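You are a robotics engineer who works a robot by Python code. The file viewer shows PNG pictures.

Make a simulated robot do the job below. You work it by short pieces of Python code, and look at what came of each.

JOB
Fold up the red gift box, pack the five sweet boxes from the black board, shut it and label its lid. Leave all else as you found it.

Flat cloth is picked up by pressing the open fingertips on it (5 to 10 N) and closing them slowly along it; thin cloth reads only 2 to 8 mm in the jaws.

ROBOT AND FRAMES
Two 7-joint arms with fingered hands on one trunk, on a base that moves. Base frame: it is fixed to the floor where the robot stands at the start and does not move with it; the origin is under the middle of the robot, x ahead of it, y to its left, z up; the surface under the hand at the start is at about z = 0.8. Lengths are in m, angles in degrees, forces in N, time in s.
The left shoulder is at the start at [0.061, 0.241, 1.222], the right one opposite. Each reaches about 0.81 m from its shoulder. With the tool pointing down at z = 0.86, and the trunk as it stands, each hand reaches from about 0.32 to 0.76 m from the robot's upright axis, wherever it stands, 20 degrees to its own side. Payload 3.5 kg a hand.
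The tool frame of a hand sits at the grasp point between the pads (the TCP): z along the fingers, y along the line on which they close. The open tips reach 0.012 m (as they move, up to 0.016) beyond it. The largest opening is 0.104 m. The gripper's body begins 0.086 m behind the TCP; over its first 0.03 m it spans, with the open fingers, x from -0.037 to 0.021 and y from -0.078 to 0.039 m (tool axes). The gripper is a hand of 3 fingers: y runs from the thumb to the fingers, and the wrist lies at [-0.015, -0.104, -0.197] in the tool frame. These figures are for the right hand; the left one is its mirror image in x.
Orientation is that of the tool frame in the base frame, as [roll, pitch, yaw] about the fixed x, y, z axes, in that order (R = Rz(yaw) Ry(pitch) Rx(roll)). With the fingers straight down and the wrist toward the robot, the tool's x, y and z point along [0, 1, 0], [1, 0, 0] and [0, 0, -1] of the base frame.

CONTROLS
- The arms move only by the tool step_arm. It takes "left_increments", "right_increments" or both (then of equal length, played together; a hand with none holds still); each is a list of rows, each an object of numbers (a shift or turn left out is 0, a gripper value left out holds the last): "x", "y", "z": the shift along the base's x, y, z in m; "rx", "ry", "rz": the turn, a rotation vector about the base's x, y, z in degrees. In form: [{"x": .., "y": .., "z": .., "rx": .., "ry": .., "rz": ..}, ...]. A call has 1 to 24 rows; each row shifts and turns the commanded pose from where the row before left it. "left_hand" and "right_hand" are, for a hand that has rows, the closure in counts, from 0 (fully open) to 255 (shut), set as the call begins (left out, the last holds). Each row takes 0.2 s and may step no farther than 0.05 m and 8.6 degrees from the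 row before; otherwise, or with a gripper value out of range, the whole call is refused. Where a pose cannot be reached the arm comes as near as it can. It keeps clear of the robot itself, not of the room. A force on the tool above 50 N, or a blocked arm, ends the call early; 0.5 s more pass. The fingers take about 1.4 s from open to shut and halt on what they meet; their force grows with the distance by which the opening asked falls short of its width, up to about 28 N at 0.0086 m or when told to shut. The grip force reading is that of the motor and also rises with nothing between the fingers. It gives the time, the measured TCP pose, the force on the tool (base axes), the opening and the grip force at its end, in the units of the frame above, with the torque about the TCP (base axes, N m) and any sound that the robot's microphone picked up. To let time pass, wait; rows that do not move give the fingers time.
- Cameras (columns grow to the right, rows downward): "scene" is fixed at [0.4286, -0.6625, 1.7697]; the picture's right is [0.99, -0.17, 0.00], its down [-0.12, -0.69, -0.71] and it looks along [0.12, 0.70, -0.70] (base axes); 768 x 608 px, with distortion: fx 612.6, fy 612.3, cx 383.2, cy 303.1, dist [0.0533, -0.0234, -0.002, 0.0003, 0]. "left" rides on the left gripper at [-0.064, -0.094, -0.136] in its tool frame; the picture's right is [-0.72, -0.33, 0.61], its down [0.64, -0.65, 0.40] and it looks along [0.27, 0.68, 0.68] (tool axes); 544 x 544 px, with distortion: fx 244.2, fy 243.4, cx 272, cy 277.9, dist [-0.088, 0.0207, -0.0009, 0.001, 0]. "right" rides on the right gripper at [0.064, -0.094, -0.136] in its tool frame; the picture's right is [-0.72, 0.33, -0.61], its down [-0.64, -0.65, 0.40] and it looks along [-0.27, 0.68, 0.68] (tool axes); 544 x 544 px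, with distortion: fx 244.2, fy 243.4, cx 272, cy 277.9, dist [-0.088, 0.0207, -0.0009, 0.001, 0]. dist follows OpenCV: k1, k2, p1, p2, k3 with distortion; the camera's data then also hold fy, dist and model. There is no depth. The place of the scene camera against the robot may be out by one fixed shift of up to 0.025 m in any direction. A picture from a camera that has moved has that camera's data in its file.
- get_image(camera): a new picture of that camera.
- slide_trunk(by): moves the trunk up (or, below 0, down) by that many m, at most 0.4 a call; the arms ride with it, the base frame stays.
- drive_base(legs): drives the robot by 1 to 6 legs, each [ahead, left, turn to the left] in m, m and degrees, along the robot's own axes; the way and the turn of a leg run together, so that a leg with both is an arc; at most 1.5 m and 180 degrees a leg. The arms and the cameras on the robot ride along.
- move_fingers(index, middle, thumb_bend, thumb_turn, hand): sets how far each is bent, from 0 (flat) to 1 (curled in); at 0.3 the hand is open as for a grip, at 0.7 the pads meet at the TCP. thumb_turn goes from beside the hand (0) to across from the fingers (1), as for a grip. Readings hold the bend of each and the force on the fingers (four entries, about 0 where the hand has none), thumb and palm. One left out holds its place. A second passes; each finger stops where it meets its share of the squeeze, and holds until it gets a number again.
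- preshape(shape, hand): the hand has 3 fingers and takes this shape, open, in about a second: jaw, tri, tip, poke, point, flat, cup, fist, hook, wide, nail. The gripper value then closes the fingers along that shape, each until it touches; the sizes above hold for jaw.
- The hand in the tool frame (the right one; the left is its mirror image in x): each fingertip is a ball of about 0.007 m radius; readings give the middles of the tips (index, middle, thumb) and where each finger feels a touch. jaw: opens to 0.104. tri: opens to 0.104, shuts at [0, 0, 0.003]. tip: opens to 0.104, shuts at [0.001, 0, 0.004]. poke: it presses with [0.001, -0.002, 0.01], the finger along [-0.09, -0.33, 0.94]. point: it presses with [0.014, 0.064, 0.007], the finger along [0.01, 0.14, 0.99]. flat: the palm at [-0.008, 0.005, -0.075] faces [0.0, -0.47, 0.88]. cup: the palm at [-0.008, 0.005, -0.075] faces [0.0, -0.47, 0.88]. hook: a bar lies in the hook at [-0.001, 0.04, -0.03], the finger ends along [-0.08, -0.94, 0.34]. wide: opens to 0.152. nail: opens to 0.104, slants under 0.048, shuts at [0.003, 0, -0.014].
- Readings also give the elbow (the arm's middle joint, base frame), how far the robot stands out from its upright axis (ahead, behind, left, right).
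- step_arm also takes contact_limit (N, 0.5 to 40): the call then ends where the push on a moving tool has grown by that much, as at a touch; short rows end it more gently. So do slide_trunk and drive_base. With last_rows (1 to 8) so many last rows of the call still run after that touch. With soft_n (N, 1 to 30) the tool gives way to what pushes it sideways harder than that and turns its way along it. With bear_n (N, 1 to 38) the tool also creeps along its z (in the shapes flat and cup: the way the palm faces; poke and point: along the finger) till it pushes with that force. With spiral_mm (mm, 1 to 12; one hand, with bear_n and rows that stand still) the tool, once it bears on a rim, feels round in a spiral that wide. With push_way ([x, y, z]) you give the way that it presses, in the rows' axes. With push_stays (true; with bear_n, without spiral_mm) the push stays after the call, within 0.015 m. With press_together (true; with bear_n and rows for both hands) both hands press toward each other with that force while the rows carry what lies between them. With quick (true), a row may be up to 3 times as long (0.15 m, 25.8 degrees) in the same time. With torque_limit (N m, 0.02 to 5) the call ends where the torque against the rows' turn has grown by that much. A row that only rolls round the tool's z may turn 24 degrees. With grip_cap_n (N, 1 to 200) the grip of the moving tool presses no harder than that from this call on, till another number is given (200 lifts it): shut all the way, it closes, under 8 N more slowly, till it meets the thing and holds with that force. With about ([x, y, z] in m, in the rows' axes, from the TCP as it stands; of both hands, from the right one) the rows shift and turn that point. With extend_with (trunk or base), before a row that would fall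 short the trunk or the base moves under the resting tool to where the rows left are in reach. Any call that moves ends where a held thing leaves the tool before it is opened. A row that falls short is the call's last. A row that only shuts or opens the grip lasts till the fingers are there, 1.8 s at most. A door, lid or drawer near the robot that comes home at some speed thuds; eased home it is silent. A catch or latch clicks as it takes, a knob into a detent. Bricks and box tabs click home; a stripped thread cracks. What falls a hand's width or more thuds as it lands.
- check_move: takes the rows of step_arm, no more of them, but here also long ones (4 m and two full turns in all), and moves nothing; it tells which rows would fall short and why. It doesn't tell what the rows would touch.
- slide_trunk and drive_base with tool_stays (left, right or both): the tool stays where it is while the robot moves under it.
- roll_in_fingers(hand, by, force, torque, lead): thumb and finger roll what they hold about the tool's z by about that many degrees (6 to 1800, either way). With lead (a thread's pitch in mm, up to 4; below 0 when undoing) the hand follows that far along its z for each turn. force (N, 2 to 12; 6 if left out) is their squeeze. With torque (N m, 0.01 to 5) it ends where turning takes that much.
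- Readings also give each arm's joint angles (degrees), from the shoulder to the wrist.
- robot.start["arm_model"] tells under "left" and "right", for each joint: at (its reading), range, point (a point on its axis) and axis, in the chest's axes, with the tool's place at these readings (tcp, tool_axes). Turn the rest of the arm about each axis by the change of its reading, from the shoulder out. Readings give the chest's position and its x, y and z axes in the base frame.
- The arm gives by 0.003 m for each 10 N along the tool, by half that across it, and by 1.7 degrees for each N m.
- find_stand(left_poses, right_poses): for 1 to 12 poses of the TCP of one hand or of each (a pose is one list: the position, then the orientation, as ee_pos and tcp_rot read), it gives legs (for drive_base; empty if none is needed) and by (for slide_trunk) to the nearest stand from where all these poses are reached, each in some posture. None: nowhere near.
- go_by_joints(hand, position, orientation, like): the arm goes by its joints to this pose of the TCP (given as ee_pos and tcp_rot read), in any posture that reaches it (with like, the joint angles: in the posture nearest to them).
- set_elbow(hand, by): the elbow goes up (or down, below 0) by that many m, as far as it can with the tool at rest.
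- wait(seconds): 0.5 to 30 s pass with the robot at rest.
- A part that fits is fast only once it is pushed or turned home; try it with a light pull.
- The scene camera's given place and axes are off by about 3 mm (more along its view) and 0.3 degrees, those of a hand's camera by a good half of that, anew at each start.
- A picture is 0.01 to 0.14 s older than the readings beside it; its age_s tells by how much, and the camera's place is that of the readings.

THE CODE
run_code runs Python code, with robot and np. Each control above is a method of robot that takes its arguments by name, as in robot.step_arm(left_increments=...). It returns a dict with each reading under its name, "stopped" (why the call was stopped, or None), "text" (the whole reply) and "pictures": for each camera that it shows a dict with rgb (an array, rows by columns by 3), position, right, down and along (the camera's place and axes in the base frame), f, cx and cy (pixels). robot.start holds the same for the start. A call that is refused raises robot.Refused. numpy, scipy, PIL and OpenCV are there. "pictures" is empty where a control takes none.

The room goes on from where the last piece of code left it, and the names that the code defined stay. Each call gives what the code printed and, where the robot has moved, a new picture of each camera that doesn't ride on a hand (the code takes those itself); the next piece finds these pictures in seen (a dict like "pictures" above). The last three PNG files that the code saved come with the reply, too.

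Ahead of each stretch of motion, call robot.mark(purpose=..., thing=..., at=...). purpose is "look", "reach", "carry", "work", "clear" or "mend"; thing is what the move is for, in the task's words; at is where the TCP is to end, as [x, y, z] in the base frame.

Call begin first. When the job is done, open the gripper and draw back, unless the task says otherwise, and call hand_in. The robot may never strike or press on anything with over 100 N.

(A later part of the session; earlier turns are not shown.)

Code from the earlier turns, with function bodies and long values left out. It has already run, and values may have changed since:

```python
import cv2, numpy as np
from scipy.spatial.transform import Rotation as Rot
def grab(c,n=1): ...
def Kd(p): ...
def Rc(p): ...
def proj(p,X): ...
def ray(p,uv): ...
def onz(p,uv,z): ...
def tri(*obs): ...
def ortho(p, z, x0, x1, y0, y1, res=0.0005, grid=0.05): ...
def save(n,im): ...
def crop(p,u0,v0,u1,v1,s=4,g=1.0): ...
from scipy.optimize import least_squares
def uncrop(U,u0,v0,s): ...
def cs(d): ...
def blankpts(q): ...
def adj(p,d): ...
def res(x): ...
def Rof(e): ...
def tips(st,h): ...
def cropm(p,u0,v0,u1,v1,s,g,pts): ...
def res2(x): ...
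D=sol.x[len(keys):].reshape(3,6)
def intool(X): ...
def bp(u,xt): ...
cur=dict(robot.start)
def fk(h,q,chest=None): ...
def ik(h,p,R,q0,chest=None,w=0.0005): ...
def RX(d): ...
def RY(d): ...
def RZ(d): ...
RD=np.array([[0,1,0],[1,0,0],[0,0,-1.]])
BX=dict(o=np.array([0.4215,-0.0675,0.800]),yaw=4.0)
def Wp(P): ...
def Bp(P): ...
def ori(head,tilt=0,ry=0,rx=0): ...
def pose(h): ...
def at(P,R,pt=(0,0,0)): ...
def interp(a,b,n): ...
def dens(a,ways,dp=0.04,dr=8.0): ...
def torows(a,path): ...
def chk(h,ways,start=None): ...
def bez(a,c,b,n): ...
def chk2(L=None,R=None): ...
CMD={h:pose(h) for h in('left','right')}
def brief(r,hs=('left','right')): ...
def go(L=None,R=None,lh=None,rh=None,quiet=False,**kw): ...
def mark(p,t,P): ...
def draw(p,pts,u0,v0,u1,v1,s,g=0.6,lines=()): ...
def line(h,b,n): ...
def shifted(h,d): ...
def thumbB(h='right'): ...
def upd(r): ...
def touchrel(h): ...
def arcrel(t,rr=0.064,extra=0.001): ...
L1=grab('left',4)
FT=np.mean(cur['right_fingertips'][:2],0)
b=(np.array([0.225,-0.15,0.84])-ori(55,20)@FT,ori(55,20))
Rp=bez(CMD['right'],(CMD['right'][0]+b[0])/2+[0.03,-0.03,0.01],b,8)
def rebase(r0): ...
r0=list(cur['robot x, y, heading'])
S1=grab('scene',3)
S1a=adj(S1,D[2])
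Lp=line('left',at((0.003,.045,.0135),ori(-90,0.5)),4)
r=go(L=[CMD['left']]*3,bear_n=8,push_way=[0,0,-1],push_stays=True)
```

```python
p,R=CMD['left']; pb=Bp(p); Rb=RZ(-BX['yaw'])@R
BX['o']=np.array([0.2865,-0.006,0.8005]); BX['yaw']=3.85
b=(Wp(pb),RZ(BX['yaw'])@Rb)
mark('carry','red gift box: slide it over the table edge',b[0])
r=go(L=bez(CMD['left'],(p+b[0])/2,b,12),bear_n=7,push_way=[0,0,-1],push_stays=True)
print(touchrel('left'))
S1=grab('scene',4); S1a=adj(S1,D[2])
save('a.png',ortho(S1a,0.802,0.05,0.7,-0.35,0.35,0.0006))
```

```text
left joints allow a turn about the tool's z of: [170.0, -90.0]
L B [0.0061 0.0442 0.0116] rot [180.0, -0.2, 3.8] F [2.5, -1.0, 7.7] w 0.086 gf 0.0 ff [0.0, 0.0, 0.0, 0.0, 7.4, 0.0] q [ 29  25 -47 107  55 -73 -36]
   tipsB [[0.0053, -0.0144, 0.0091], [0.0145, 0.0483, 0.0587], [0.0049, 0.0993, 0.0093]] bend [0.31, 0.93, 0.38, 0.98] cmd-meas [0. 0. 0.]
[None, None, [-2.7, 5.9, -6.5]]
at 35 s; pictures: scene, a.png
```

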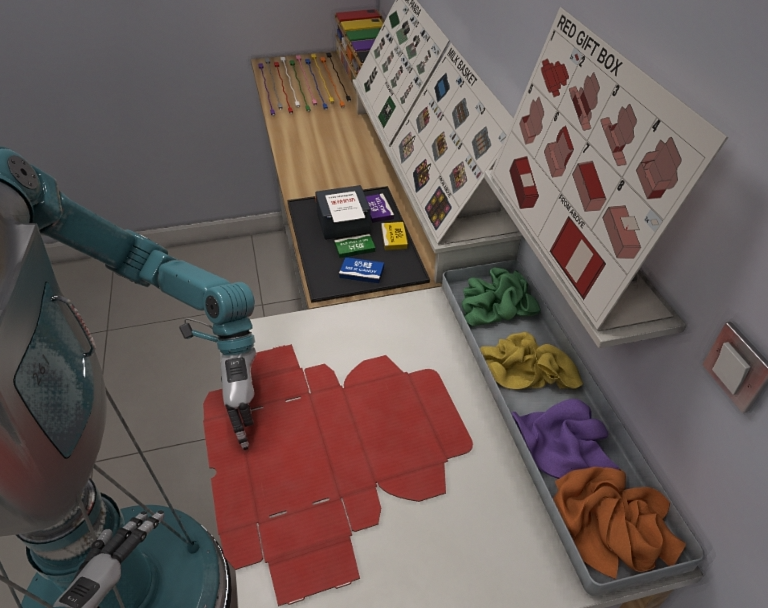

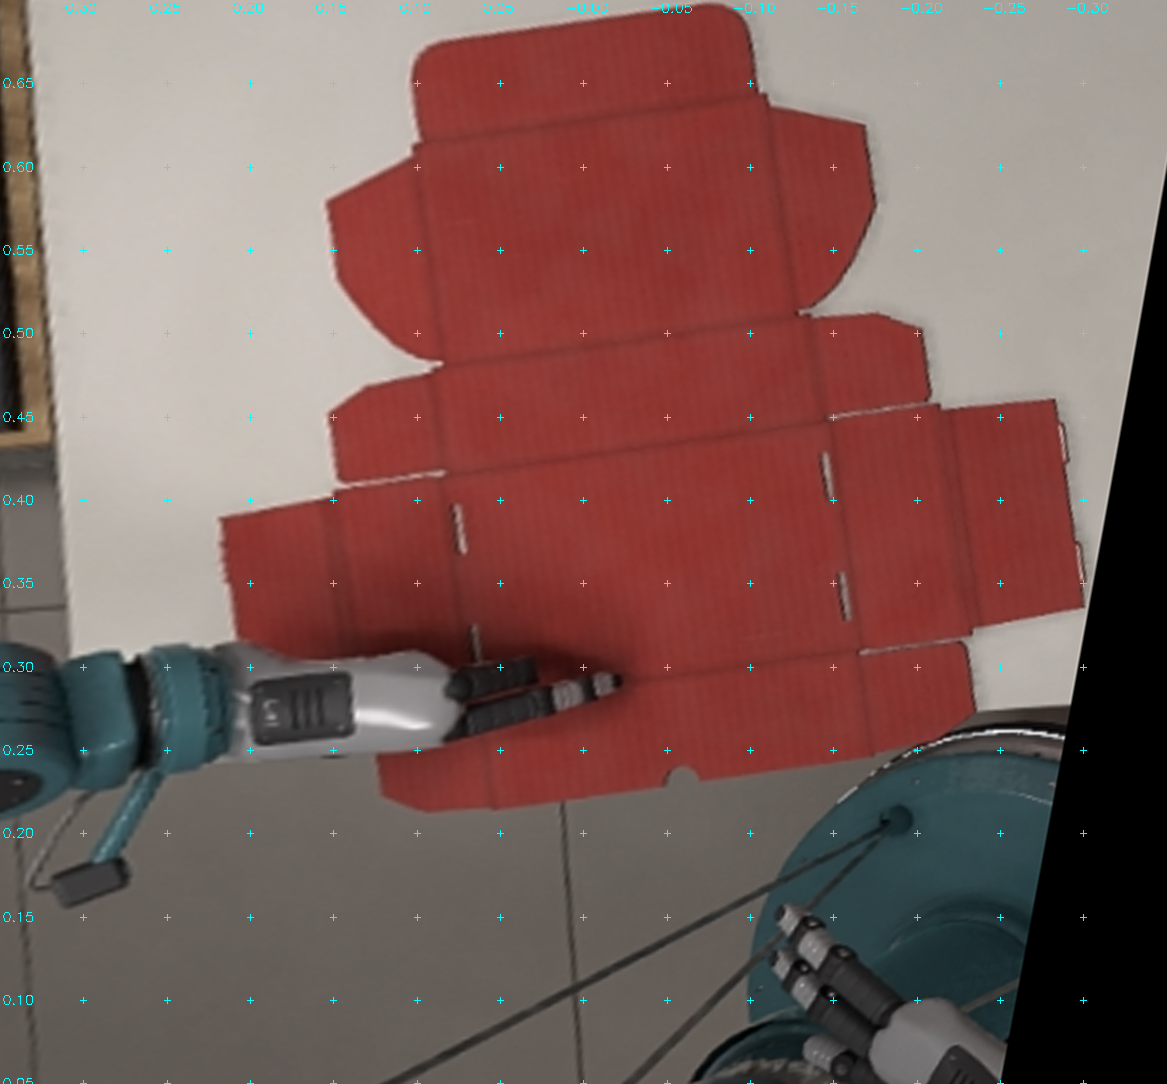

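```python
BX['o']=np.array([0.3622,-0.0415,0.8005]); BX['yaw']=7.9
def orir(head,tilt=0,roll=0): return RZ(BX['yaw'])@RZ(head)@RX(roll)@RY(-tilt)@RD
CMD['left']=pose('left')
mark('mend','red gift box: reseat the holding hand on its pads',Wp((-0.027,.02,.0)))
Lp=bez(CMD['left'],Wp((-.06,.035,.028)),at((-.027,.02,.022),orir(-71,0,12)),5)
r=go(L=Lp,quiet=True)
r=upd(robot.preshape(shape='wide',hand='left')); print(cur['left_fingertips'],cur['left_bend'],cur['left_width'])
brief(r,['left'])
```

```text
[[-0.0055, 0.0828, -0.0147], [0.0114, 0.0813, -0.0121], [0.0001, -0.0828, -0.0137]] [0.14, 0.18, 0.0, 1.0] 0.1512
L B [-0.0303  0.0212  0.0187] rot [179.3, -11.7, 26.9] F [-0.4, -0.3, 0.1] w 0.1512 gf 0.0 ff [0.0, 0.0, 0.0, 0.0, 0.0, 0.1] q [ 26  11 -51 107  18 -71 -11]
   tipsB [[-0.0115, -0.0597, 0.033], [0.0042, -0.0528, 0.0338], [-0.0596, 0.0988, 0.0311]] bend [0.14, 0.18, 0.0, 1.0] cmd-meas [ 0.0034 -0.0007  0.0033]
at 38 s; pictures: scene
```

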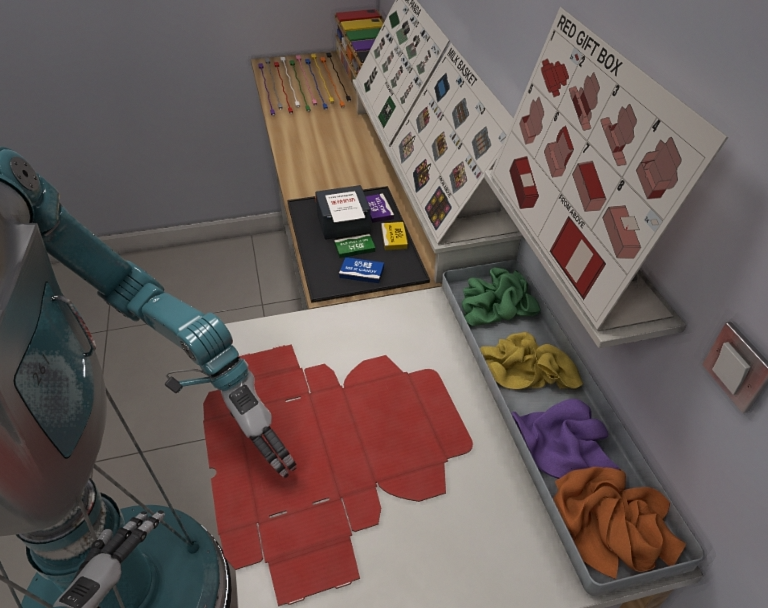

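```python
mark('carry','red gift box: slide it over the table edge',[0.263,-0.017,0.796])
Lp=line('left',at((-.0255,.02,.001),orir(-71,-0.5,12)),4)
r=go(L=Lp,quiet=True)
r=go(L=[CMD['left']]*4,bear_n=9,push_way=[0,0,-1],push_stays=True); print(touchrel('left'))
p,R=CMD['left']; pb=Bp(p); Rb=RZ(-BX['yaw'])@R
BX['o']=np.array([0.2875,-0.035,0.8005]); BX['yaw']=3.85
b=(Wp(pb),RZ(BX['yaw'])@Rb)
if min(cur['left_finger forces'][4],cur['left_finger forces'][0]+cur['left_finger forces'][1])>1.0:
    r=go(L=bez(CMD['left'],(p+b[0])/2,b,10),bear_n=9,push_way=[0,0,-1],push_stays=True)
    print(touchrel('left'))
S1=grab('scene',4); S1a=adj(S1,D[2])
save('a.png',ortho(S1a,0.802,0.05,0.7,-0.35,0.35,0.0006))
```

```text
left joints allow a turn about the tool's z of: [150.0, -40.0]
L B [-0.0268  0.0226 -0.0059] rot [179.5, -11.7, 27.1] F [-0.8, 2.0, 8.3] w 0.1521 gf 0.1 ff [1.8, 3.2, 0.0, 0.0, 3.8, 0.0] q [ 25  12 -51 103  18 -66 -12]
   tipsB [[-0.0091, -0.0587, 0.0083], [0.0082, -0.0531, 0.0099], [-0.0576, 0.1013, 0.008]] bend [0.14, 0.16, 0.0, 1.0] cmd-meas [0. 0. 0.]
[[0.5, 0.2, -5.8], [-0.9, -4.5, -7.1], [1.1, -0.4, -5.9]]
left joints allow a turn about the tool's z of: [220.0, -40.0]
L B [-0.0251  0.0209 -0.0062] rot [179.4, -12.1, 23.3] F [3.4, 0.8, 9.5] w 0.1521 gf 0.1 ff [3.2, 2.1, 0.0, 0.0, 4.1, 0.0] q [ 17  17 -55 116  13 -68 -10]
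   tipsB [[-0.007, -0.0595, 0.0071], [0.0108, -0.0557, 0.0099], [-0.0555, 0.0992, 0.0086]] bend [0.14, 0.16, 0.0, 1.0] cmd-meas [0. 0. 0.]
[[0.2, -2.8, -3.7], [-1.1, -4.3, -6.6], [-0.4, 0.8, -6.2]]
at 43 s; pictures: scene, a.png
```

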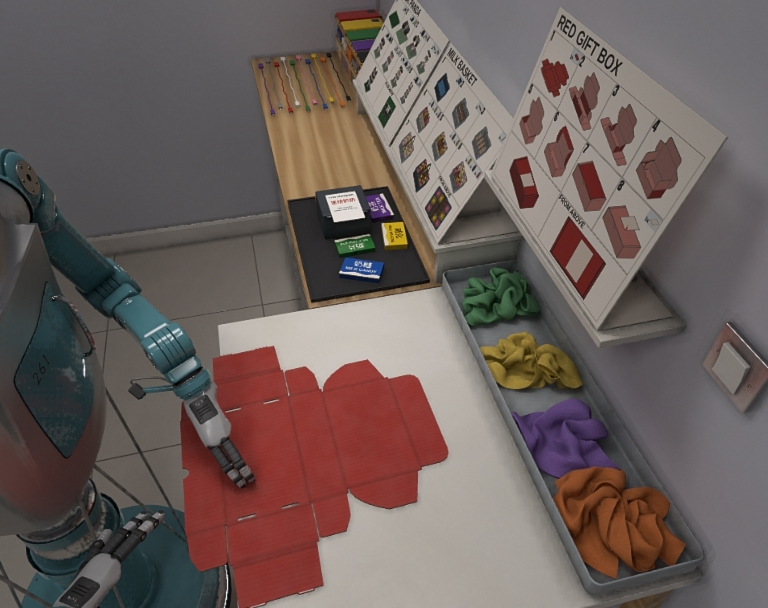

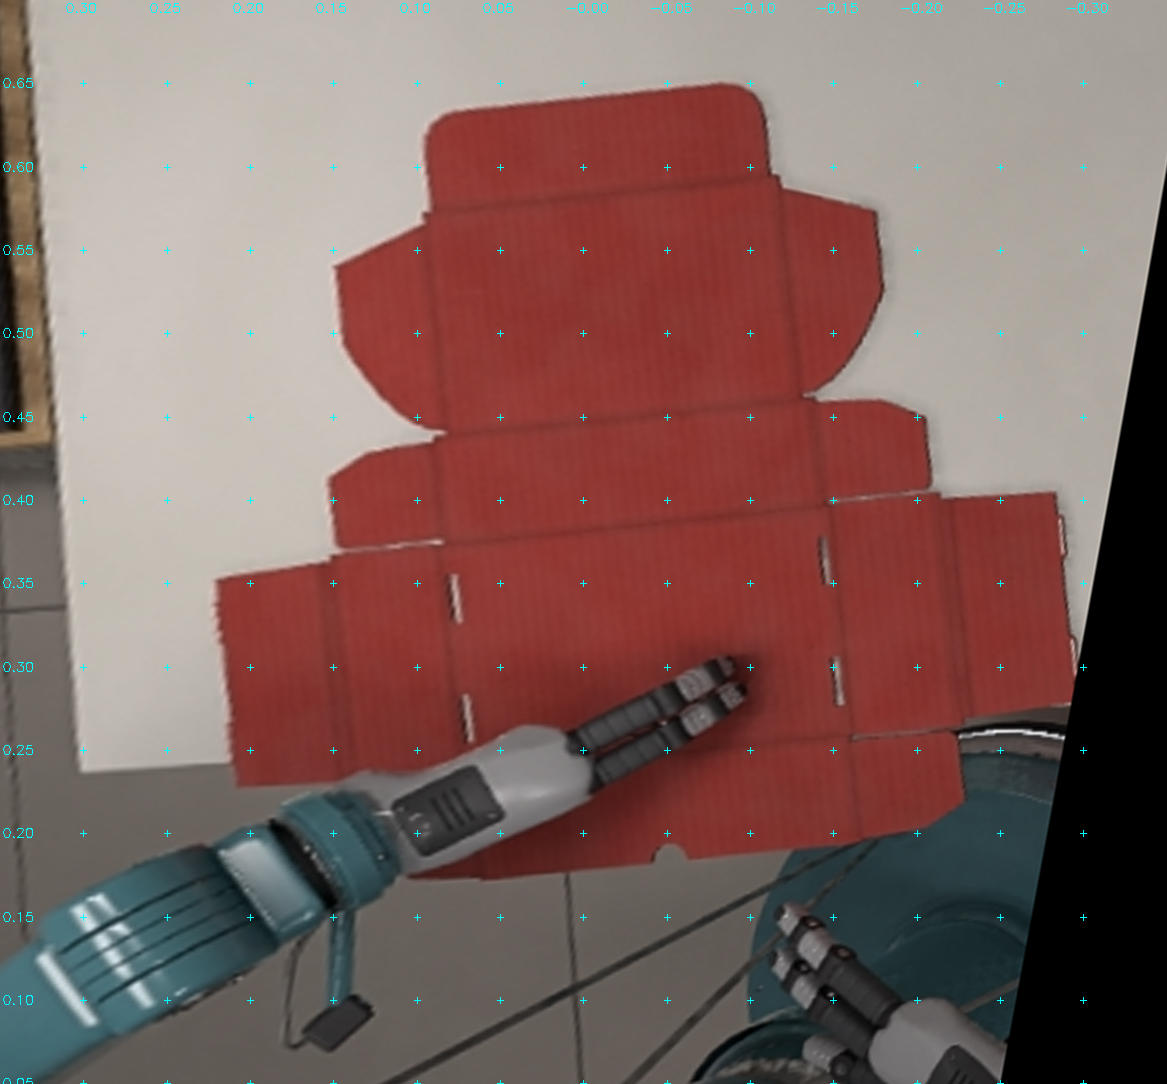

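```python
def redmask(im):
    f=im.astype(np.float32)+1
    return np.clip(((f[...,0]/(f[...,1]+f[...,2])*2)-1.35)/0.5,0,1)*(f[...,2]>0.55*f[...,1])*(f[...,0]>40)
G=dict(a=.0707,b=.1158,H=.064,Hs=.0675,sp=.007,Li=.062,wi=.0631,eL=.0633,bl=.1076,Ll=.135,dW=.0544,tk=.058)
def panels(ang={},o=None,yaw=None):
    g=lambda k:ang.get(k,0.0); P={}
    a,b,H=G['a'],G['b'],G['H']
    P['base']=np.array([[a,b,0],[a,-b,0],[-a,-b,0],[-a,b,0]])
    for d,nm in((1,'B'),(-1,'F')):
        c,s=cs(g(nm)); u=np.array([d*c,0,s]); n=np.array([-d*s,0,c]); o0=np.array([d*a,0,0]); ey=np.array([0,1.,0])
        P[nm]=np.array([o0+b*ey,o0+b*ey+H*u,o0-b*ey+H*u,o0-b*ey])
        for sg,m in((1,'L'),(-1,'R')):
            c2,s2=cs(g(nm+'e'+m)); v=c2*sg*ey+s2*n; o1=o0+sg*b*ey
            P[nm+'e'+m]=np.array([o1+u*.002,o1+u*.002+v*.06,o1+u*.0055+v*G['eL'],o1+u*.045+v*G['eL'],o1+u*.0583+v*.0384,o1+u*.062])
    c,s=cs(g('B')); o1=np.array([a+c*H,0,s*H]); c,s=cs(g('B')+g('lid')); u=np.array([c,0,s]); n=np.array([-s,0,c]); bl=G['bl']; L=G['Ll']
    P['lid']=np.array([o1+bl*ey,o1+bl*ey+L*u,o1-bl*ey+L*u,o1-bl*ey])
    for sg,m in((1,'L'),(-1,'R')):
        c2,s2=cs(g('d'+m)); v=c2*sg*ey+s2*n; o2=o1+sg*bl*ey
        P['d'+m]=np.array([o2+u*d_+v*w_ for d_,w_ in((.002,0),(.004,.009),(.012,.022),(.03,.038),(.059,.0544),(.1086,.0544),(.128,0))])
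        c,s=cs(g('o'+m)); o3=np.array([0,sg*b,0]); u3=np.array([0,sg*c,s]); ex=np.array([1.,0,0]); o4=o3+u3*G['Hs']
        P['o'+m]=np.array([o3+ex*.07,o4+ex*.07,o4-ex*.07,o3-ex*.07])
        c,s=cs(g('o'+m)+g('i'+m)/2); o5=o4+G['sp']*np.array([0,sg*c,s]); c,s=cs(g('o'+m)+g('i'+m)); o6=o5+G['Li']*np.array([0,sg*c,s])
        P['s'+m]=np.array([o4+ex*.067,o5+ex*.067,o5-ex*.067,o4-ex*.067])
        P['i'+m]=np.array([o5+ex*.067,o6+ex*G['wi'],o6-ex*G['wi'],o5-ex*.067])
    c,s=cs(g('B')+g('lid')+g('tuck')); u2=np.array([c,0,s]); o2=o1+L*u
    P['tuck']=np.array([o2+ey*y_+u2*t_ for y_,t_ in((.102,0),(.102,.038),(.097,.052),(.082,.058),(-.082,.058),(-.097,.052),(-.102,.038),(-.102,0))])
    if g('tip'):
        piv=np.array([ang.get('edge',-.057),0,0])
        P={k:(v-piv)@RY(-g('tip')).T+piv for k,v in P.items()}
    o=BX['o'] if o is None else o; yaw=BX['yaw'] if yaw is None else yaw
    return {k:(v+[0,0,.0012])@RZ(yaw).T+o for k,v in P.items()}
def wire(p,ang,u0=0,v0=0,u1=None,v1=None,s=2,g=0.7,pts=(),only=None):
    u1=u1 or p['rgb'].shape[1]; v1=v1 or p['rgb'].shape[0]
    L=[(v[i],v[(i+1)%len(v)]) for k,v in panels(ang).items() if only is None or k in only for i in range(len(v))]
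    return draw(p,pts,u0,v0,u1,v1,s,g,L)
from scipy import ndimage as ndi
def fitflat(p,names,ang={}):
    m=redmask(p['rgb'])>0.5; sdf=ndi.distance_transform_edt(~m)-ndi.distance_transform_edt(m); sdf=sdf-0.5*np.sign(sdf)
    def pts(x):
        P=panels(ang,np.array([x[0],x[1],BX['o'][2]]),x[2])
        return np.concatenate([np.linspace(P[k][i],P[k][j],10)[1:-1] for k,i,j in names])
    def f(x):
        uv=proj(p,pts(x)); ok=(uv[:,1]<p['rgb'].shape[0]-2)
        return ndi.map_coordinates(sdf,[uv[:,1],uv[:,0]],order=1,mode='nearest')*ok
    s=least_squares(f,[BX['o'][0],BX['o'][1],BX['yaw']],loss='cauchy',f_scale=1.0,x_scale=[.001,.001,.3])
    return s.x,np.median(abs(s.fun))
EDG=[('tuck',3,4),('tuck',0,1),('tuck',6,7),('dL',4,5),('dR',4,5),('dL',5,6),('dR',5,6),('BeL',2,3),('BeR',2,3),('iL',0,1),('iR',0,1),('iL',1,2),('iR',1,2),('FeR',2,3)]
BX['o']=np.array([0.3165,-0.0375,0.8005]); BX['yaw']=5.7
x,e=fitflat(S1a,EDG); print(x,e); BX['o'][:2]=x[:2]; BX['yaw']=x[2]
print([Bp(t).round(4) for t in tips(cur,'left')])
for y in(-.25,0,.25): print('table edge',Bp((0.2568-0.0668*y,y,.8)).round(4))
L1=grab('left',4); R1=grab('right',4)
save('a.png',wire(S1a,{},150,320,480,608,4)); save('b.png',wire(L1,{})); save('c.png',wire(R1,{}))
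```

```text
[ 0.31536148 -0.03825     5.94566083] 0.23213291551951637
[array([-0.0365, -0.0531,  0.0071]), array([-0.0186, -0.0499,  0.0099]), array([-0.0792,  0.1073,  0.0086])]
table edge [-0.0636 -0.2063 -0.0005]
table edge [-0.0543  0.0441 -0.0005]
table edge [-0.045   0.2945 -0.0005]
at 43 s; pictures: a.png, b.png, c.png
```

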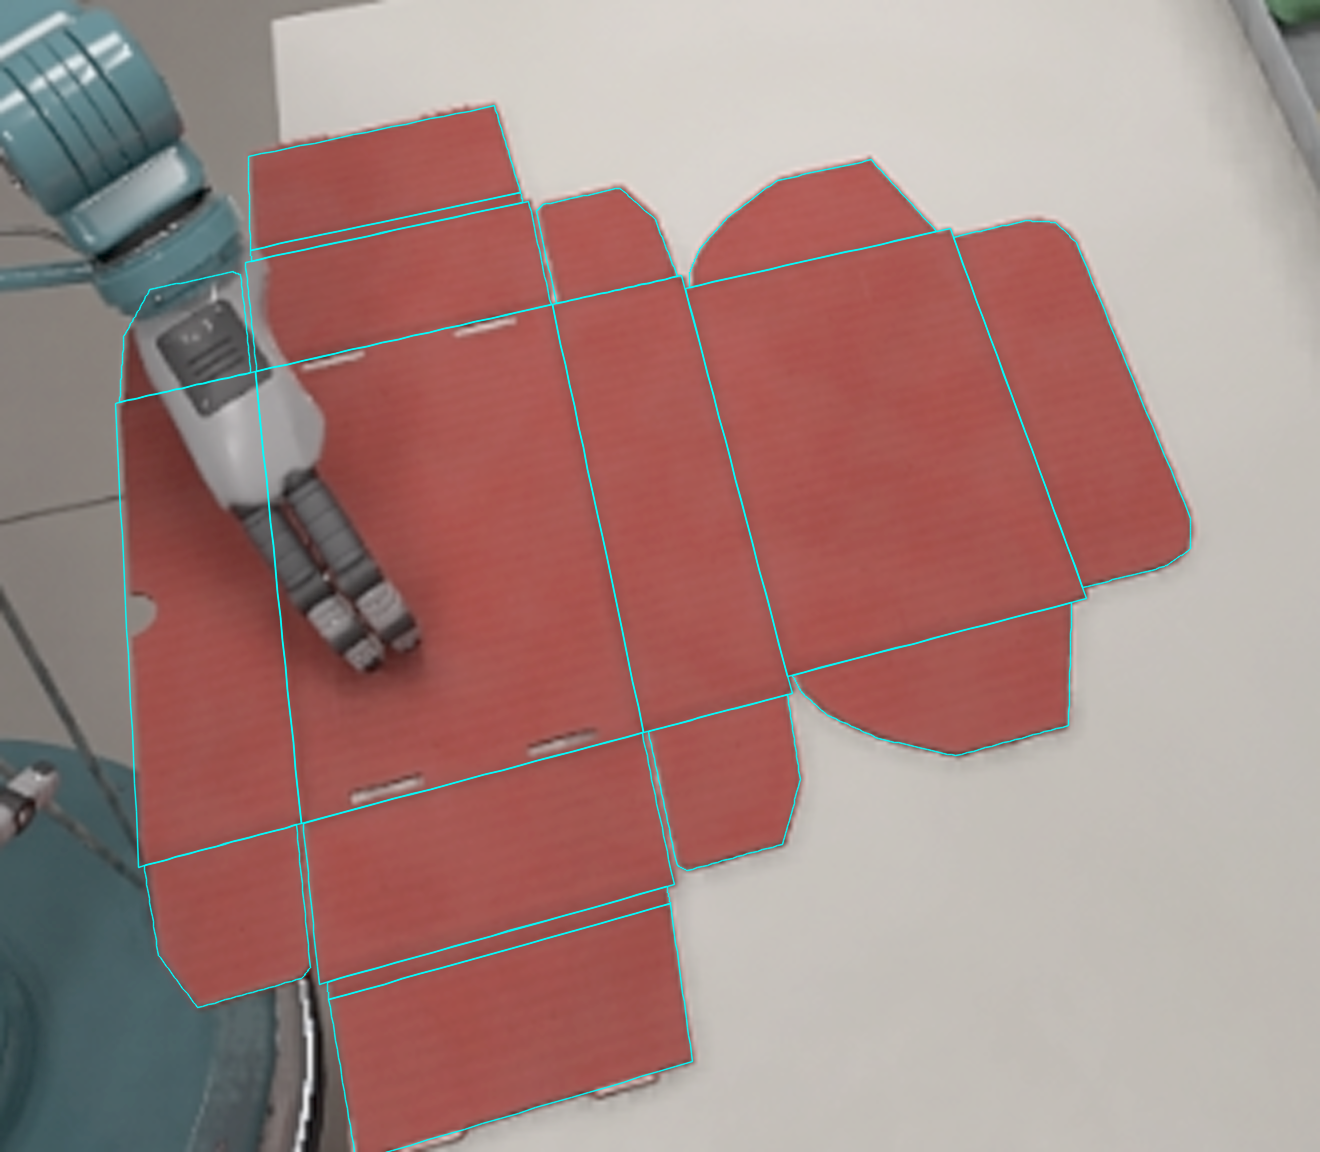

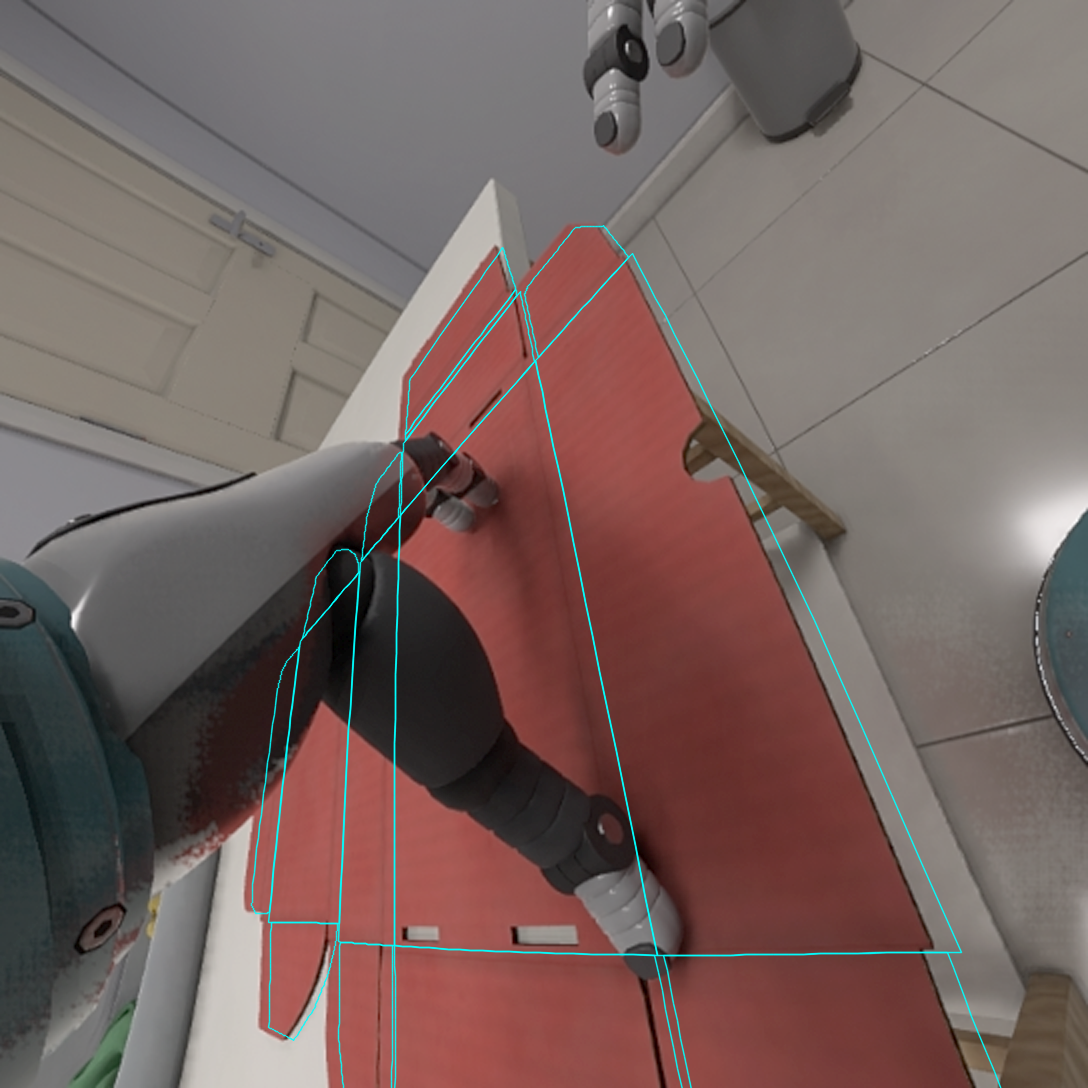

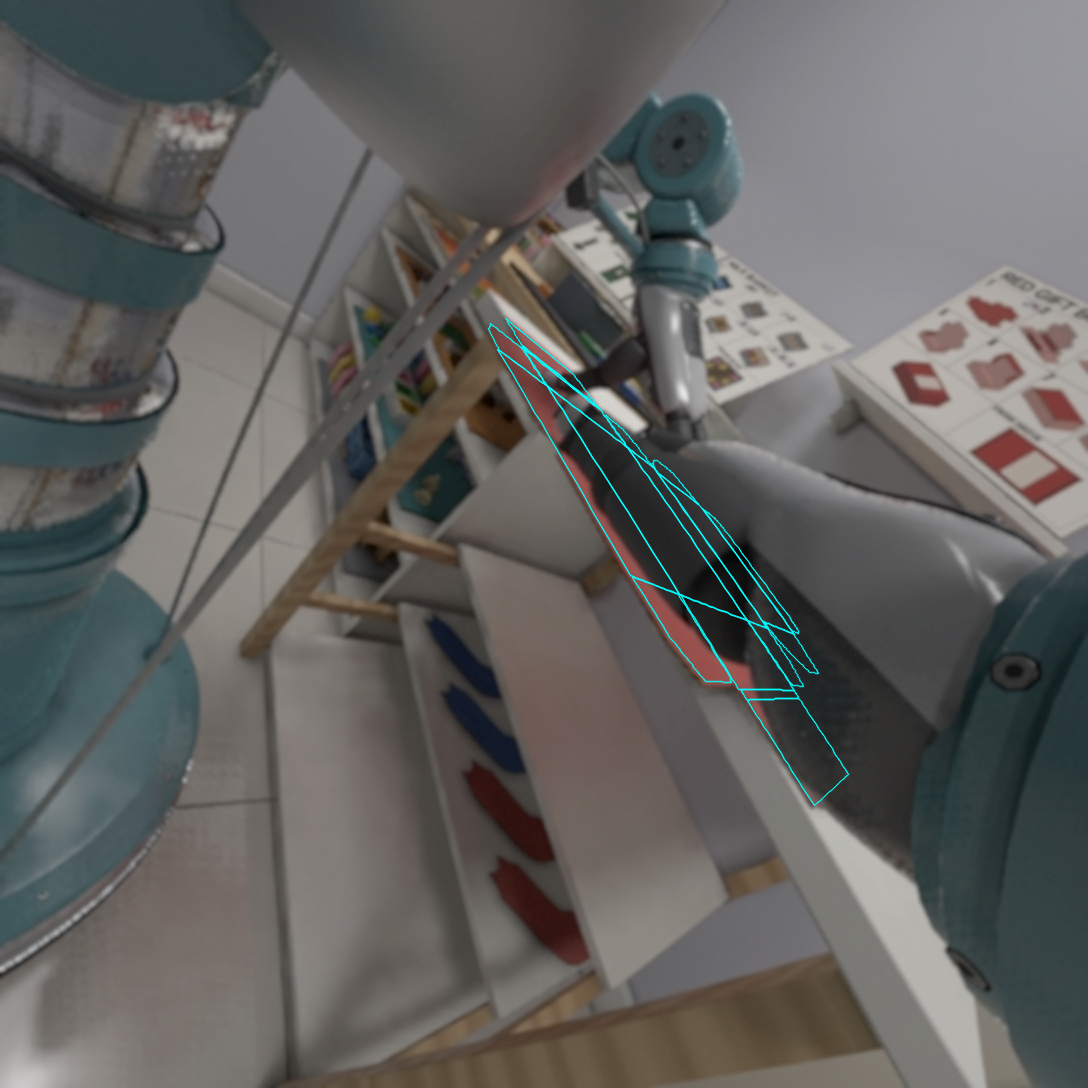

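```python
xl,e=fitflat(L1,[('F',1,2),('FeR',2,3),('FeR',3,4),('iR',1,2),('iR',2,3),('FeL',4,5),('dL',3,4),('dL',4,5),('dL',2,3)]); print('left cam fit',xl,e)
FI,FM,FTh=[np.array(t) for t in cur['right_fingertips']]; FT=(FI+FM)/2; print(FI,FM,FTh)
def p6(pr): return [float(v) for v in np.r_[pr[0],Rot.from_matrix(pr[1]).as_euler('xyz',degrees=True)]]
ps=[at((.215,-.185,.015),ori(72,20),FT),at((.22,-.13,.012),ori(72,20),FT),at((.0,-.13,.14),ori(80,25),FT),at((-.12,-.08,-.012),ori(60,20),FT)]
r=robot.find_stand(right_poses=[p6(p) for p in ps],left_poses=[p6(pose('left'))]); print(r['text'])
for hd in(55,62,72):
    b=at((.215,-.16,.015),ori(hd,20),FT)
    print(hd,chk2(R=bez(CMD['right'],(0.3,-0.40,0.9),b,14)))
save('a.png',draw(S1a,list(tips(cur,'left'))+list(tips(cur,'right')),80,400,300,600,6))
```

```text
left cam fit [ 0.32003926 -0.04876625  6.34395658] 0.5858526392183621
[ 0.0122  0.0959 -0.0242] [-0.0111  0.1058 -0.0197] [ 0.0404  0.0553 -0.0469]
legs: [[0.15, -0.15, 0.0], [0.0, 0.0, 15.0]]
by: 0.0
55 every row is in reach
right fingertips at the last pose, as now bent (base frame): [[0.533, -0.175, 0.817], [0.559, -0.176, 0.815], [0.487, -0.201, 0.824]]
62 right hand would fall short: row 14 (row 14: the arm is stretched; short by 0.026 m and 0.0 degrees; the last pose is in reach with the trunk moved by -0.1 m; with extend_with the robot looks for a place from which the rows are in reach)
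right fingertips at the last pose, as now bent (base frame): [[0.533, -0.177, 0.817], [0.559, -0.175, 0.815], [0.49, -0.208, 0.824]]
72 right hand would fall short: row 12, 13, 14 (row 12: the arm is stretched; short by 0.013 m and 0.0 degrees; the last pose is in reach with the trunk moved by -0.15 m; with extend_with the robot looks for a place from which the rows are in reach)
right fingertips at the last pose, as now bent (base frame): [[0.534, -0.179, 0.817], [0.559, -0.172, 0.815], [0.497, -0.217, 0.824]]
at 43 s; pictures: scene, a.png
```

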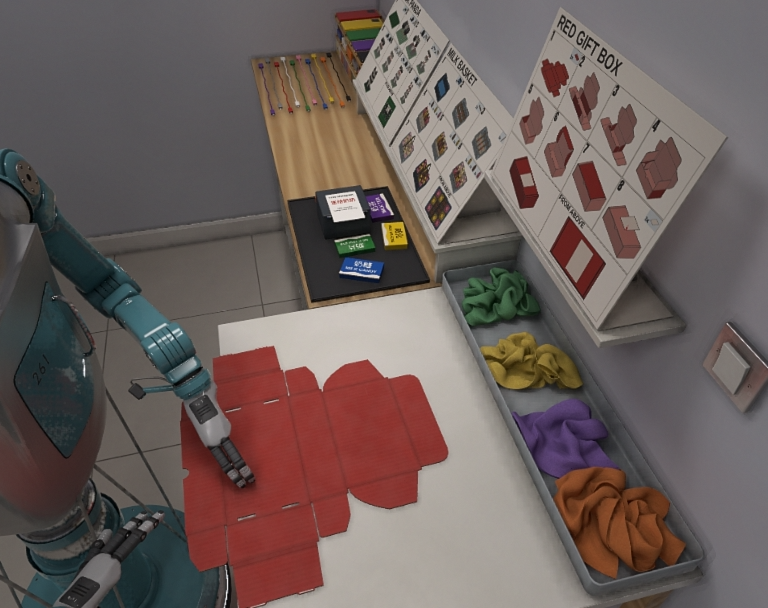

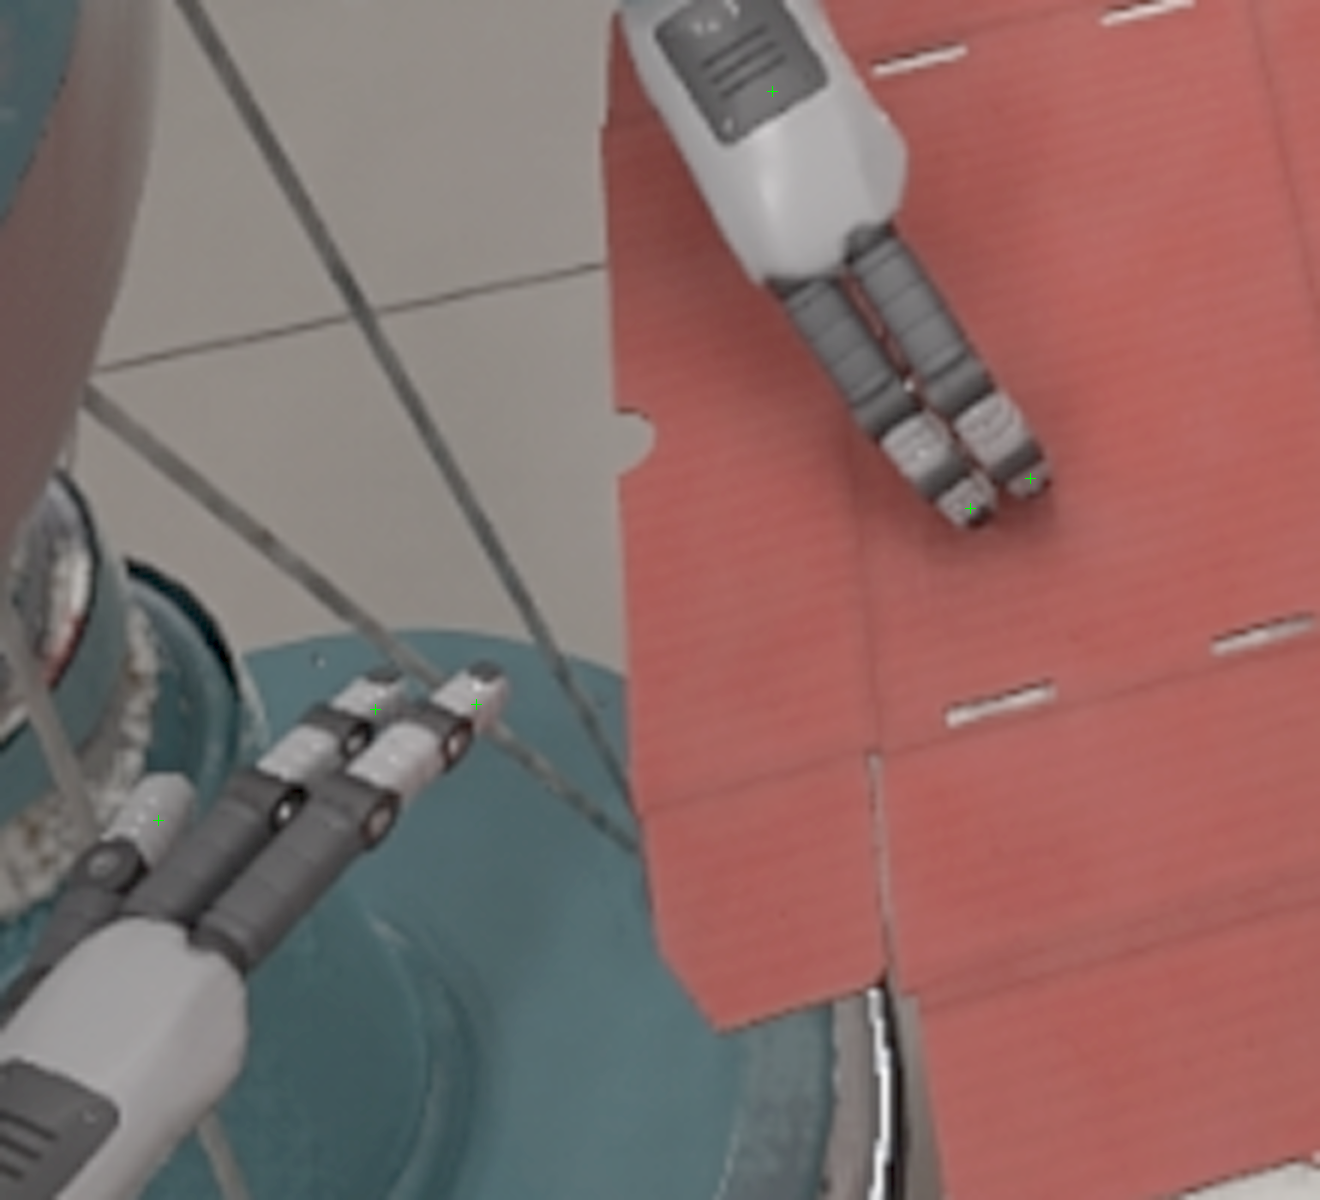

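```python
pL,RL=CMD['left']; tl=np.array(cur['left_fingertips'][2])
hx=RL@np.array([0,1,0.]); hx[2]=0; hx/=np.linalg.norm(hx); axL=np.cross(hx,[0,0,1.])
def rock(tilt,dz):
    R=Rot.from_rotvec(axL*np.radians(tilt)).as_matrix()@RL
    return (pL+RL@tl+np.array([0,0,dz])-R@tl,R)
holdflat=CMD['left']
Lp=[rock(5.6*s,-.0058*s) for s in np.clip(np.linspace(-.6,1.15,16),0,1)]
def spline(ways,n):
    # smooth path through poses (first = start), eased in time
    from scipy.interpolate import CubicSpline
    from scipy.spatial.transform import RotationSpline
    P=np.array([w[0] for w in ways]); Rs=Rot.from_matrix(np.array([w[1] for w in ways]))
    d=np.linalg.norm(np.diff(P,axis=0),axis=1)+0.25*(Rs[1:]*Rs[:-1].inv()).magnitude()+1e-4
    t=np.r_[0,np.cumsum(d)]; t/=t[-1]
    s=np.arange(1,n+1)/n; s=0.55*s+0.45*(3*s*s-2*s**3)
    from scipy.interpolate import PchipInterpolator
    pp=PchipInterpolator(t,P)(s); rr=RotationSpline(t,Rs)(s).as_matrix()
    return [(pp[i],rr[i]) for i in range(n)]
Rp=spline([CMD['right'],at((-.06,-.17,.06),ori(55,18),FT),at((.1,-.225,.06),ori(55,17),FT),at((.18,-.205,.04),ori(55,17),FT),at((.205,-.19,.016),ori(55,17),FT)],16)
t=chk2(Lp,Rp); print(t)
mark('reach','lid end of the red gift box: lift it and get under it',Rp[-1][0])
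if 'fall short' not in t:
    r=go(Lp,Rp)
    S1=grab('scene',3); S1a=adj(S1,D[2]); L1=grab('left',3); R1=grab('right',3)
    A=dict(tip=12,edge=-.056)
    save('a.png',wire(S1a,A,150,300,480,608,4)); save('b.png',wire(L1,A,only=['base'])); save('c.png',wire(R1,A,only=['dR','BeR']))
```

```text
every row is in reach
left fingertips at the last pose, as now bent (base frame): [[0.282, -0.093, 0.813], [0.299, -0.087, 0.815], [0.223, 0.062, 0.799]]
right fingertips at the last pose, as now bent (base frame): [[0.527, -0.206, 0.819], [0.552, -0.207, 0.816], [0.48, -0.231, 0.828]]
left joints allow a turn about the tool's z of: [230.0, -40.0] | right joints allow a turn about the tool's z of: [30.0, 0.0]
L B [-0.0525  0.0287 -0.0047] rot [174.7, -12.0, 23.6] F [1.1, -0.7, 7.7] w 0.152 gf 0.0 ff [0.0, 1.5, 0.1, 0.1, 5.0, 0.0] q [ 15  20 -54 117  14 -61 -11]
   tipsB [[-0.0377, -0.0514, 0.0156], [-0.0218, -0.0476, 0.0171], [-0.0802, 0.1072, 0.0018]] bend [0.14, 0.15, 0.0, 1.0] cmd-meas [ 0.0013 -0.0017  0.001 ]
R B [ 0.1542 -0.2655 -0.0385] rot [162.8, 0.0, 150.4] F [-0.2, -0.6, -0.2] w 0.0002 gf 0.1 ff [0.0, 0.0, 0.0, 0.0, 0.0, 0.0] q [ 54  32 -55  31 -54  57  81]
   tipsB [[0.1933, -0.1897, 0.013], [0.2186, -0.1945, 0.0116], [0.1439, -0.2104, 0.0227]] bend [0.0, 0.0, 0.7, 0.0] cmd-meas [-0.0005  0.0014  0.004 ]
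at 46 s; pictures: scene, a.png, b.png, c.png
```

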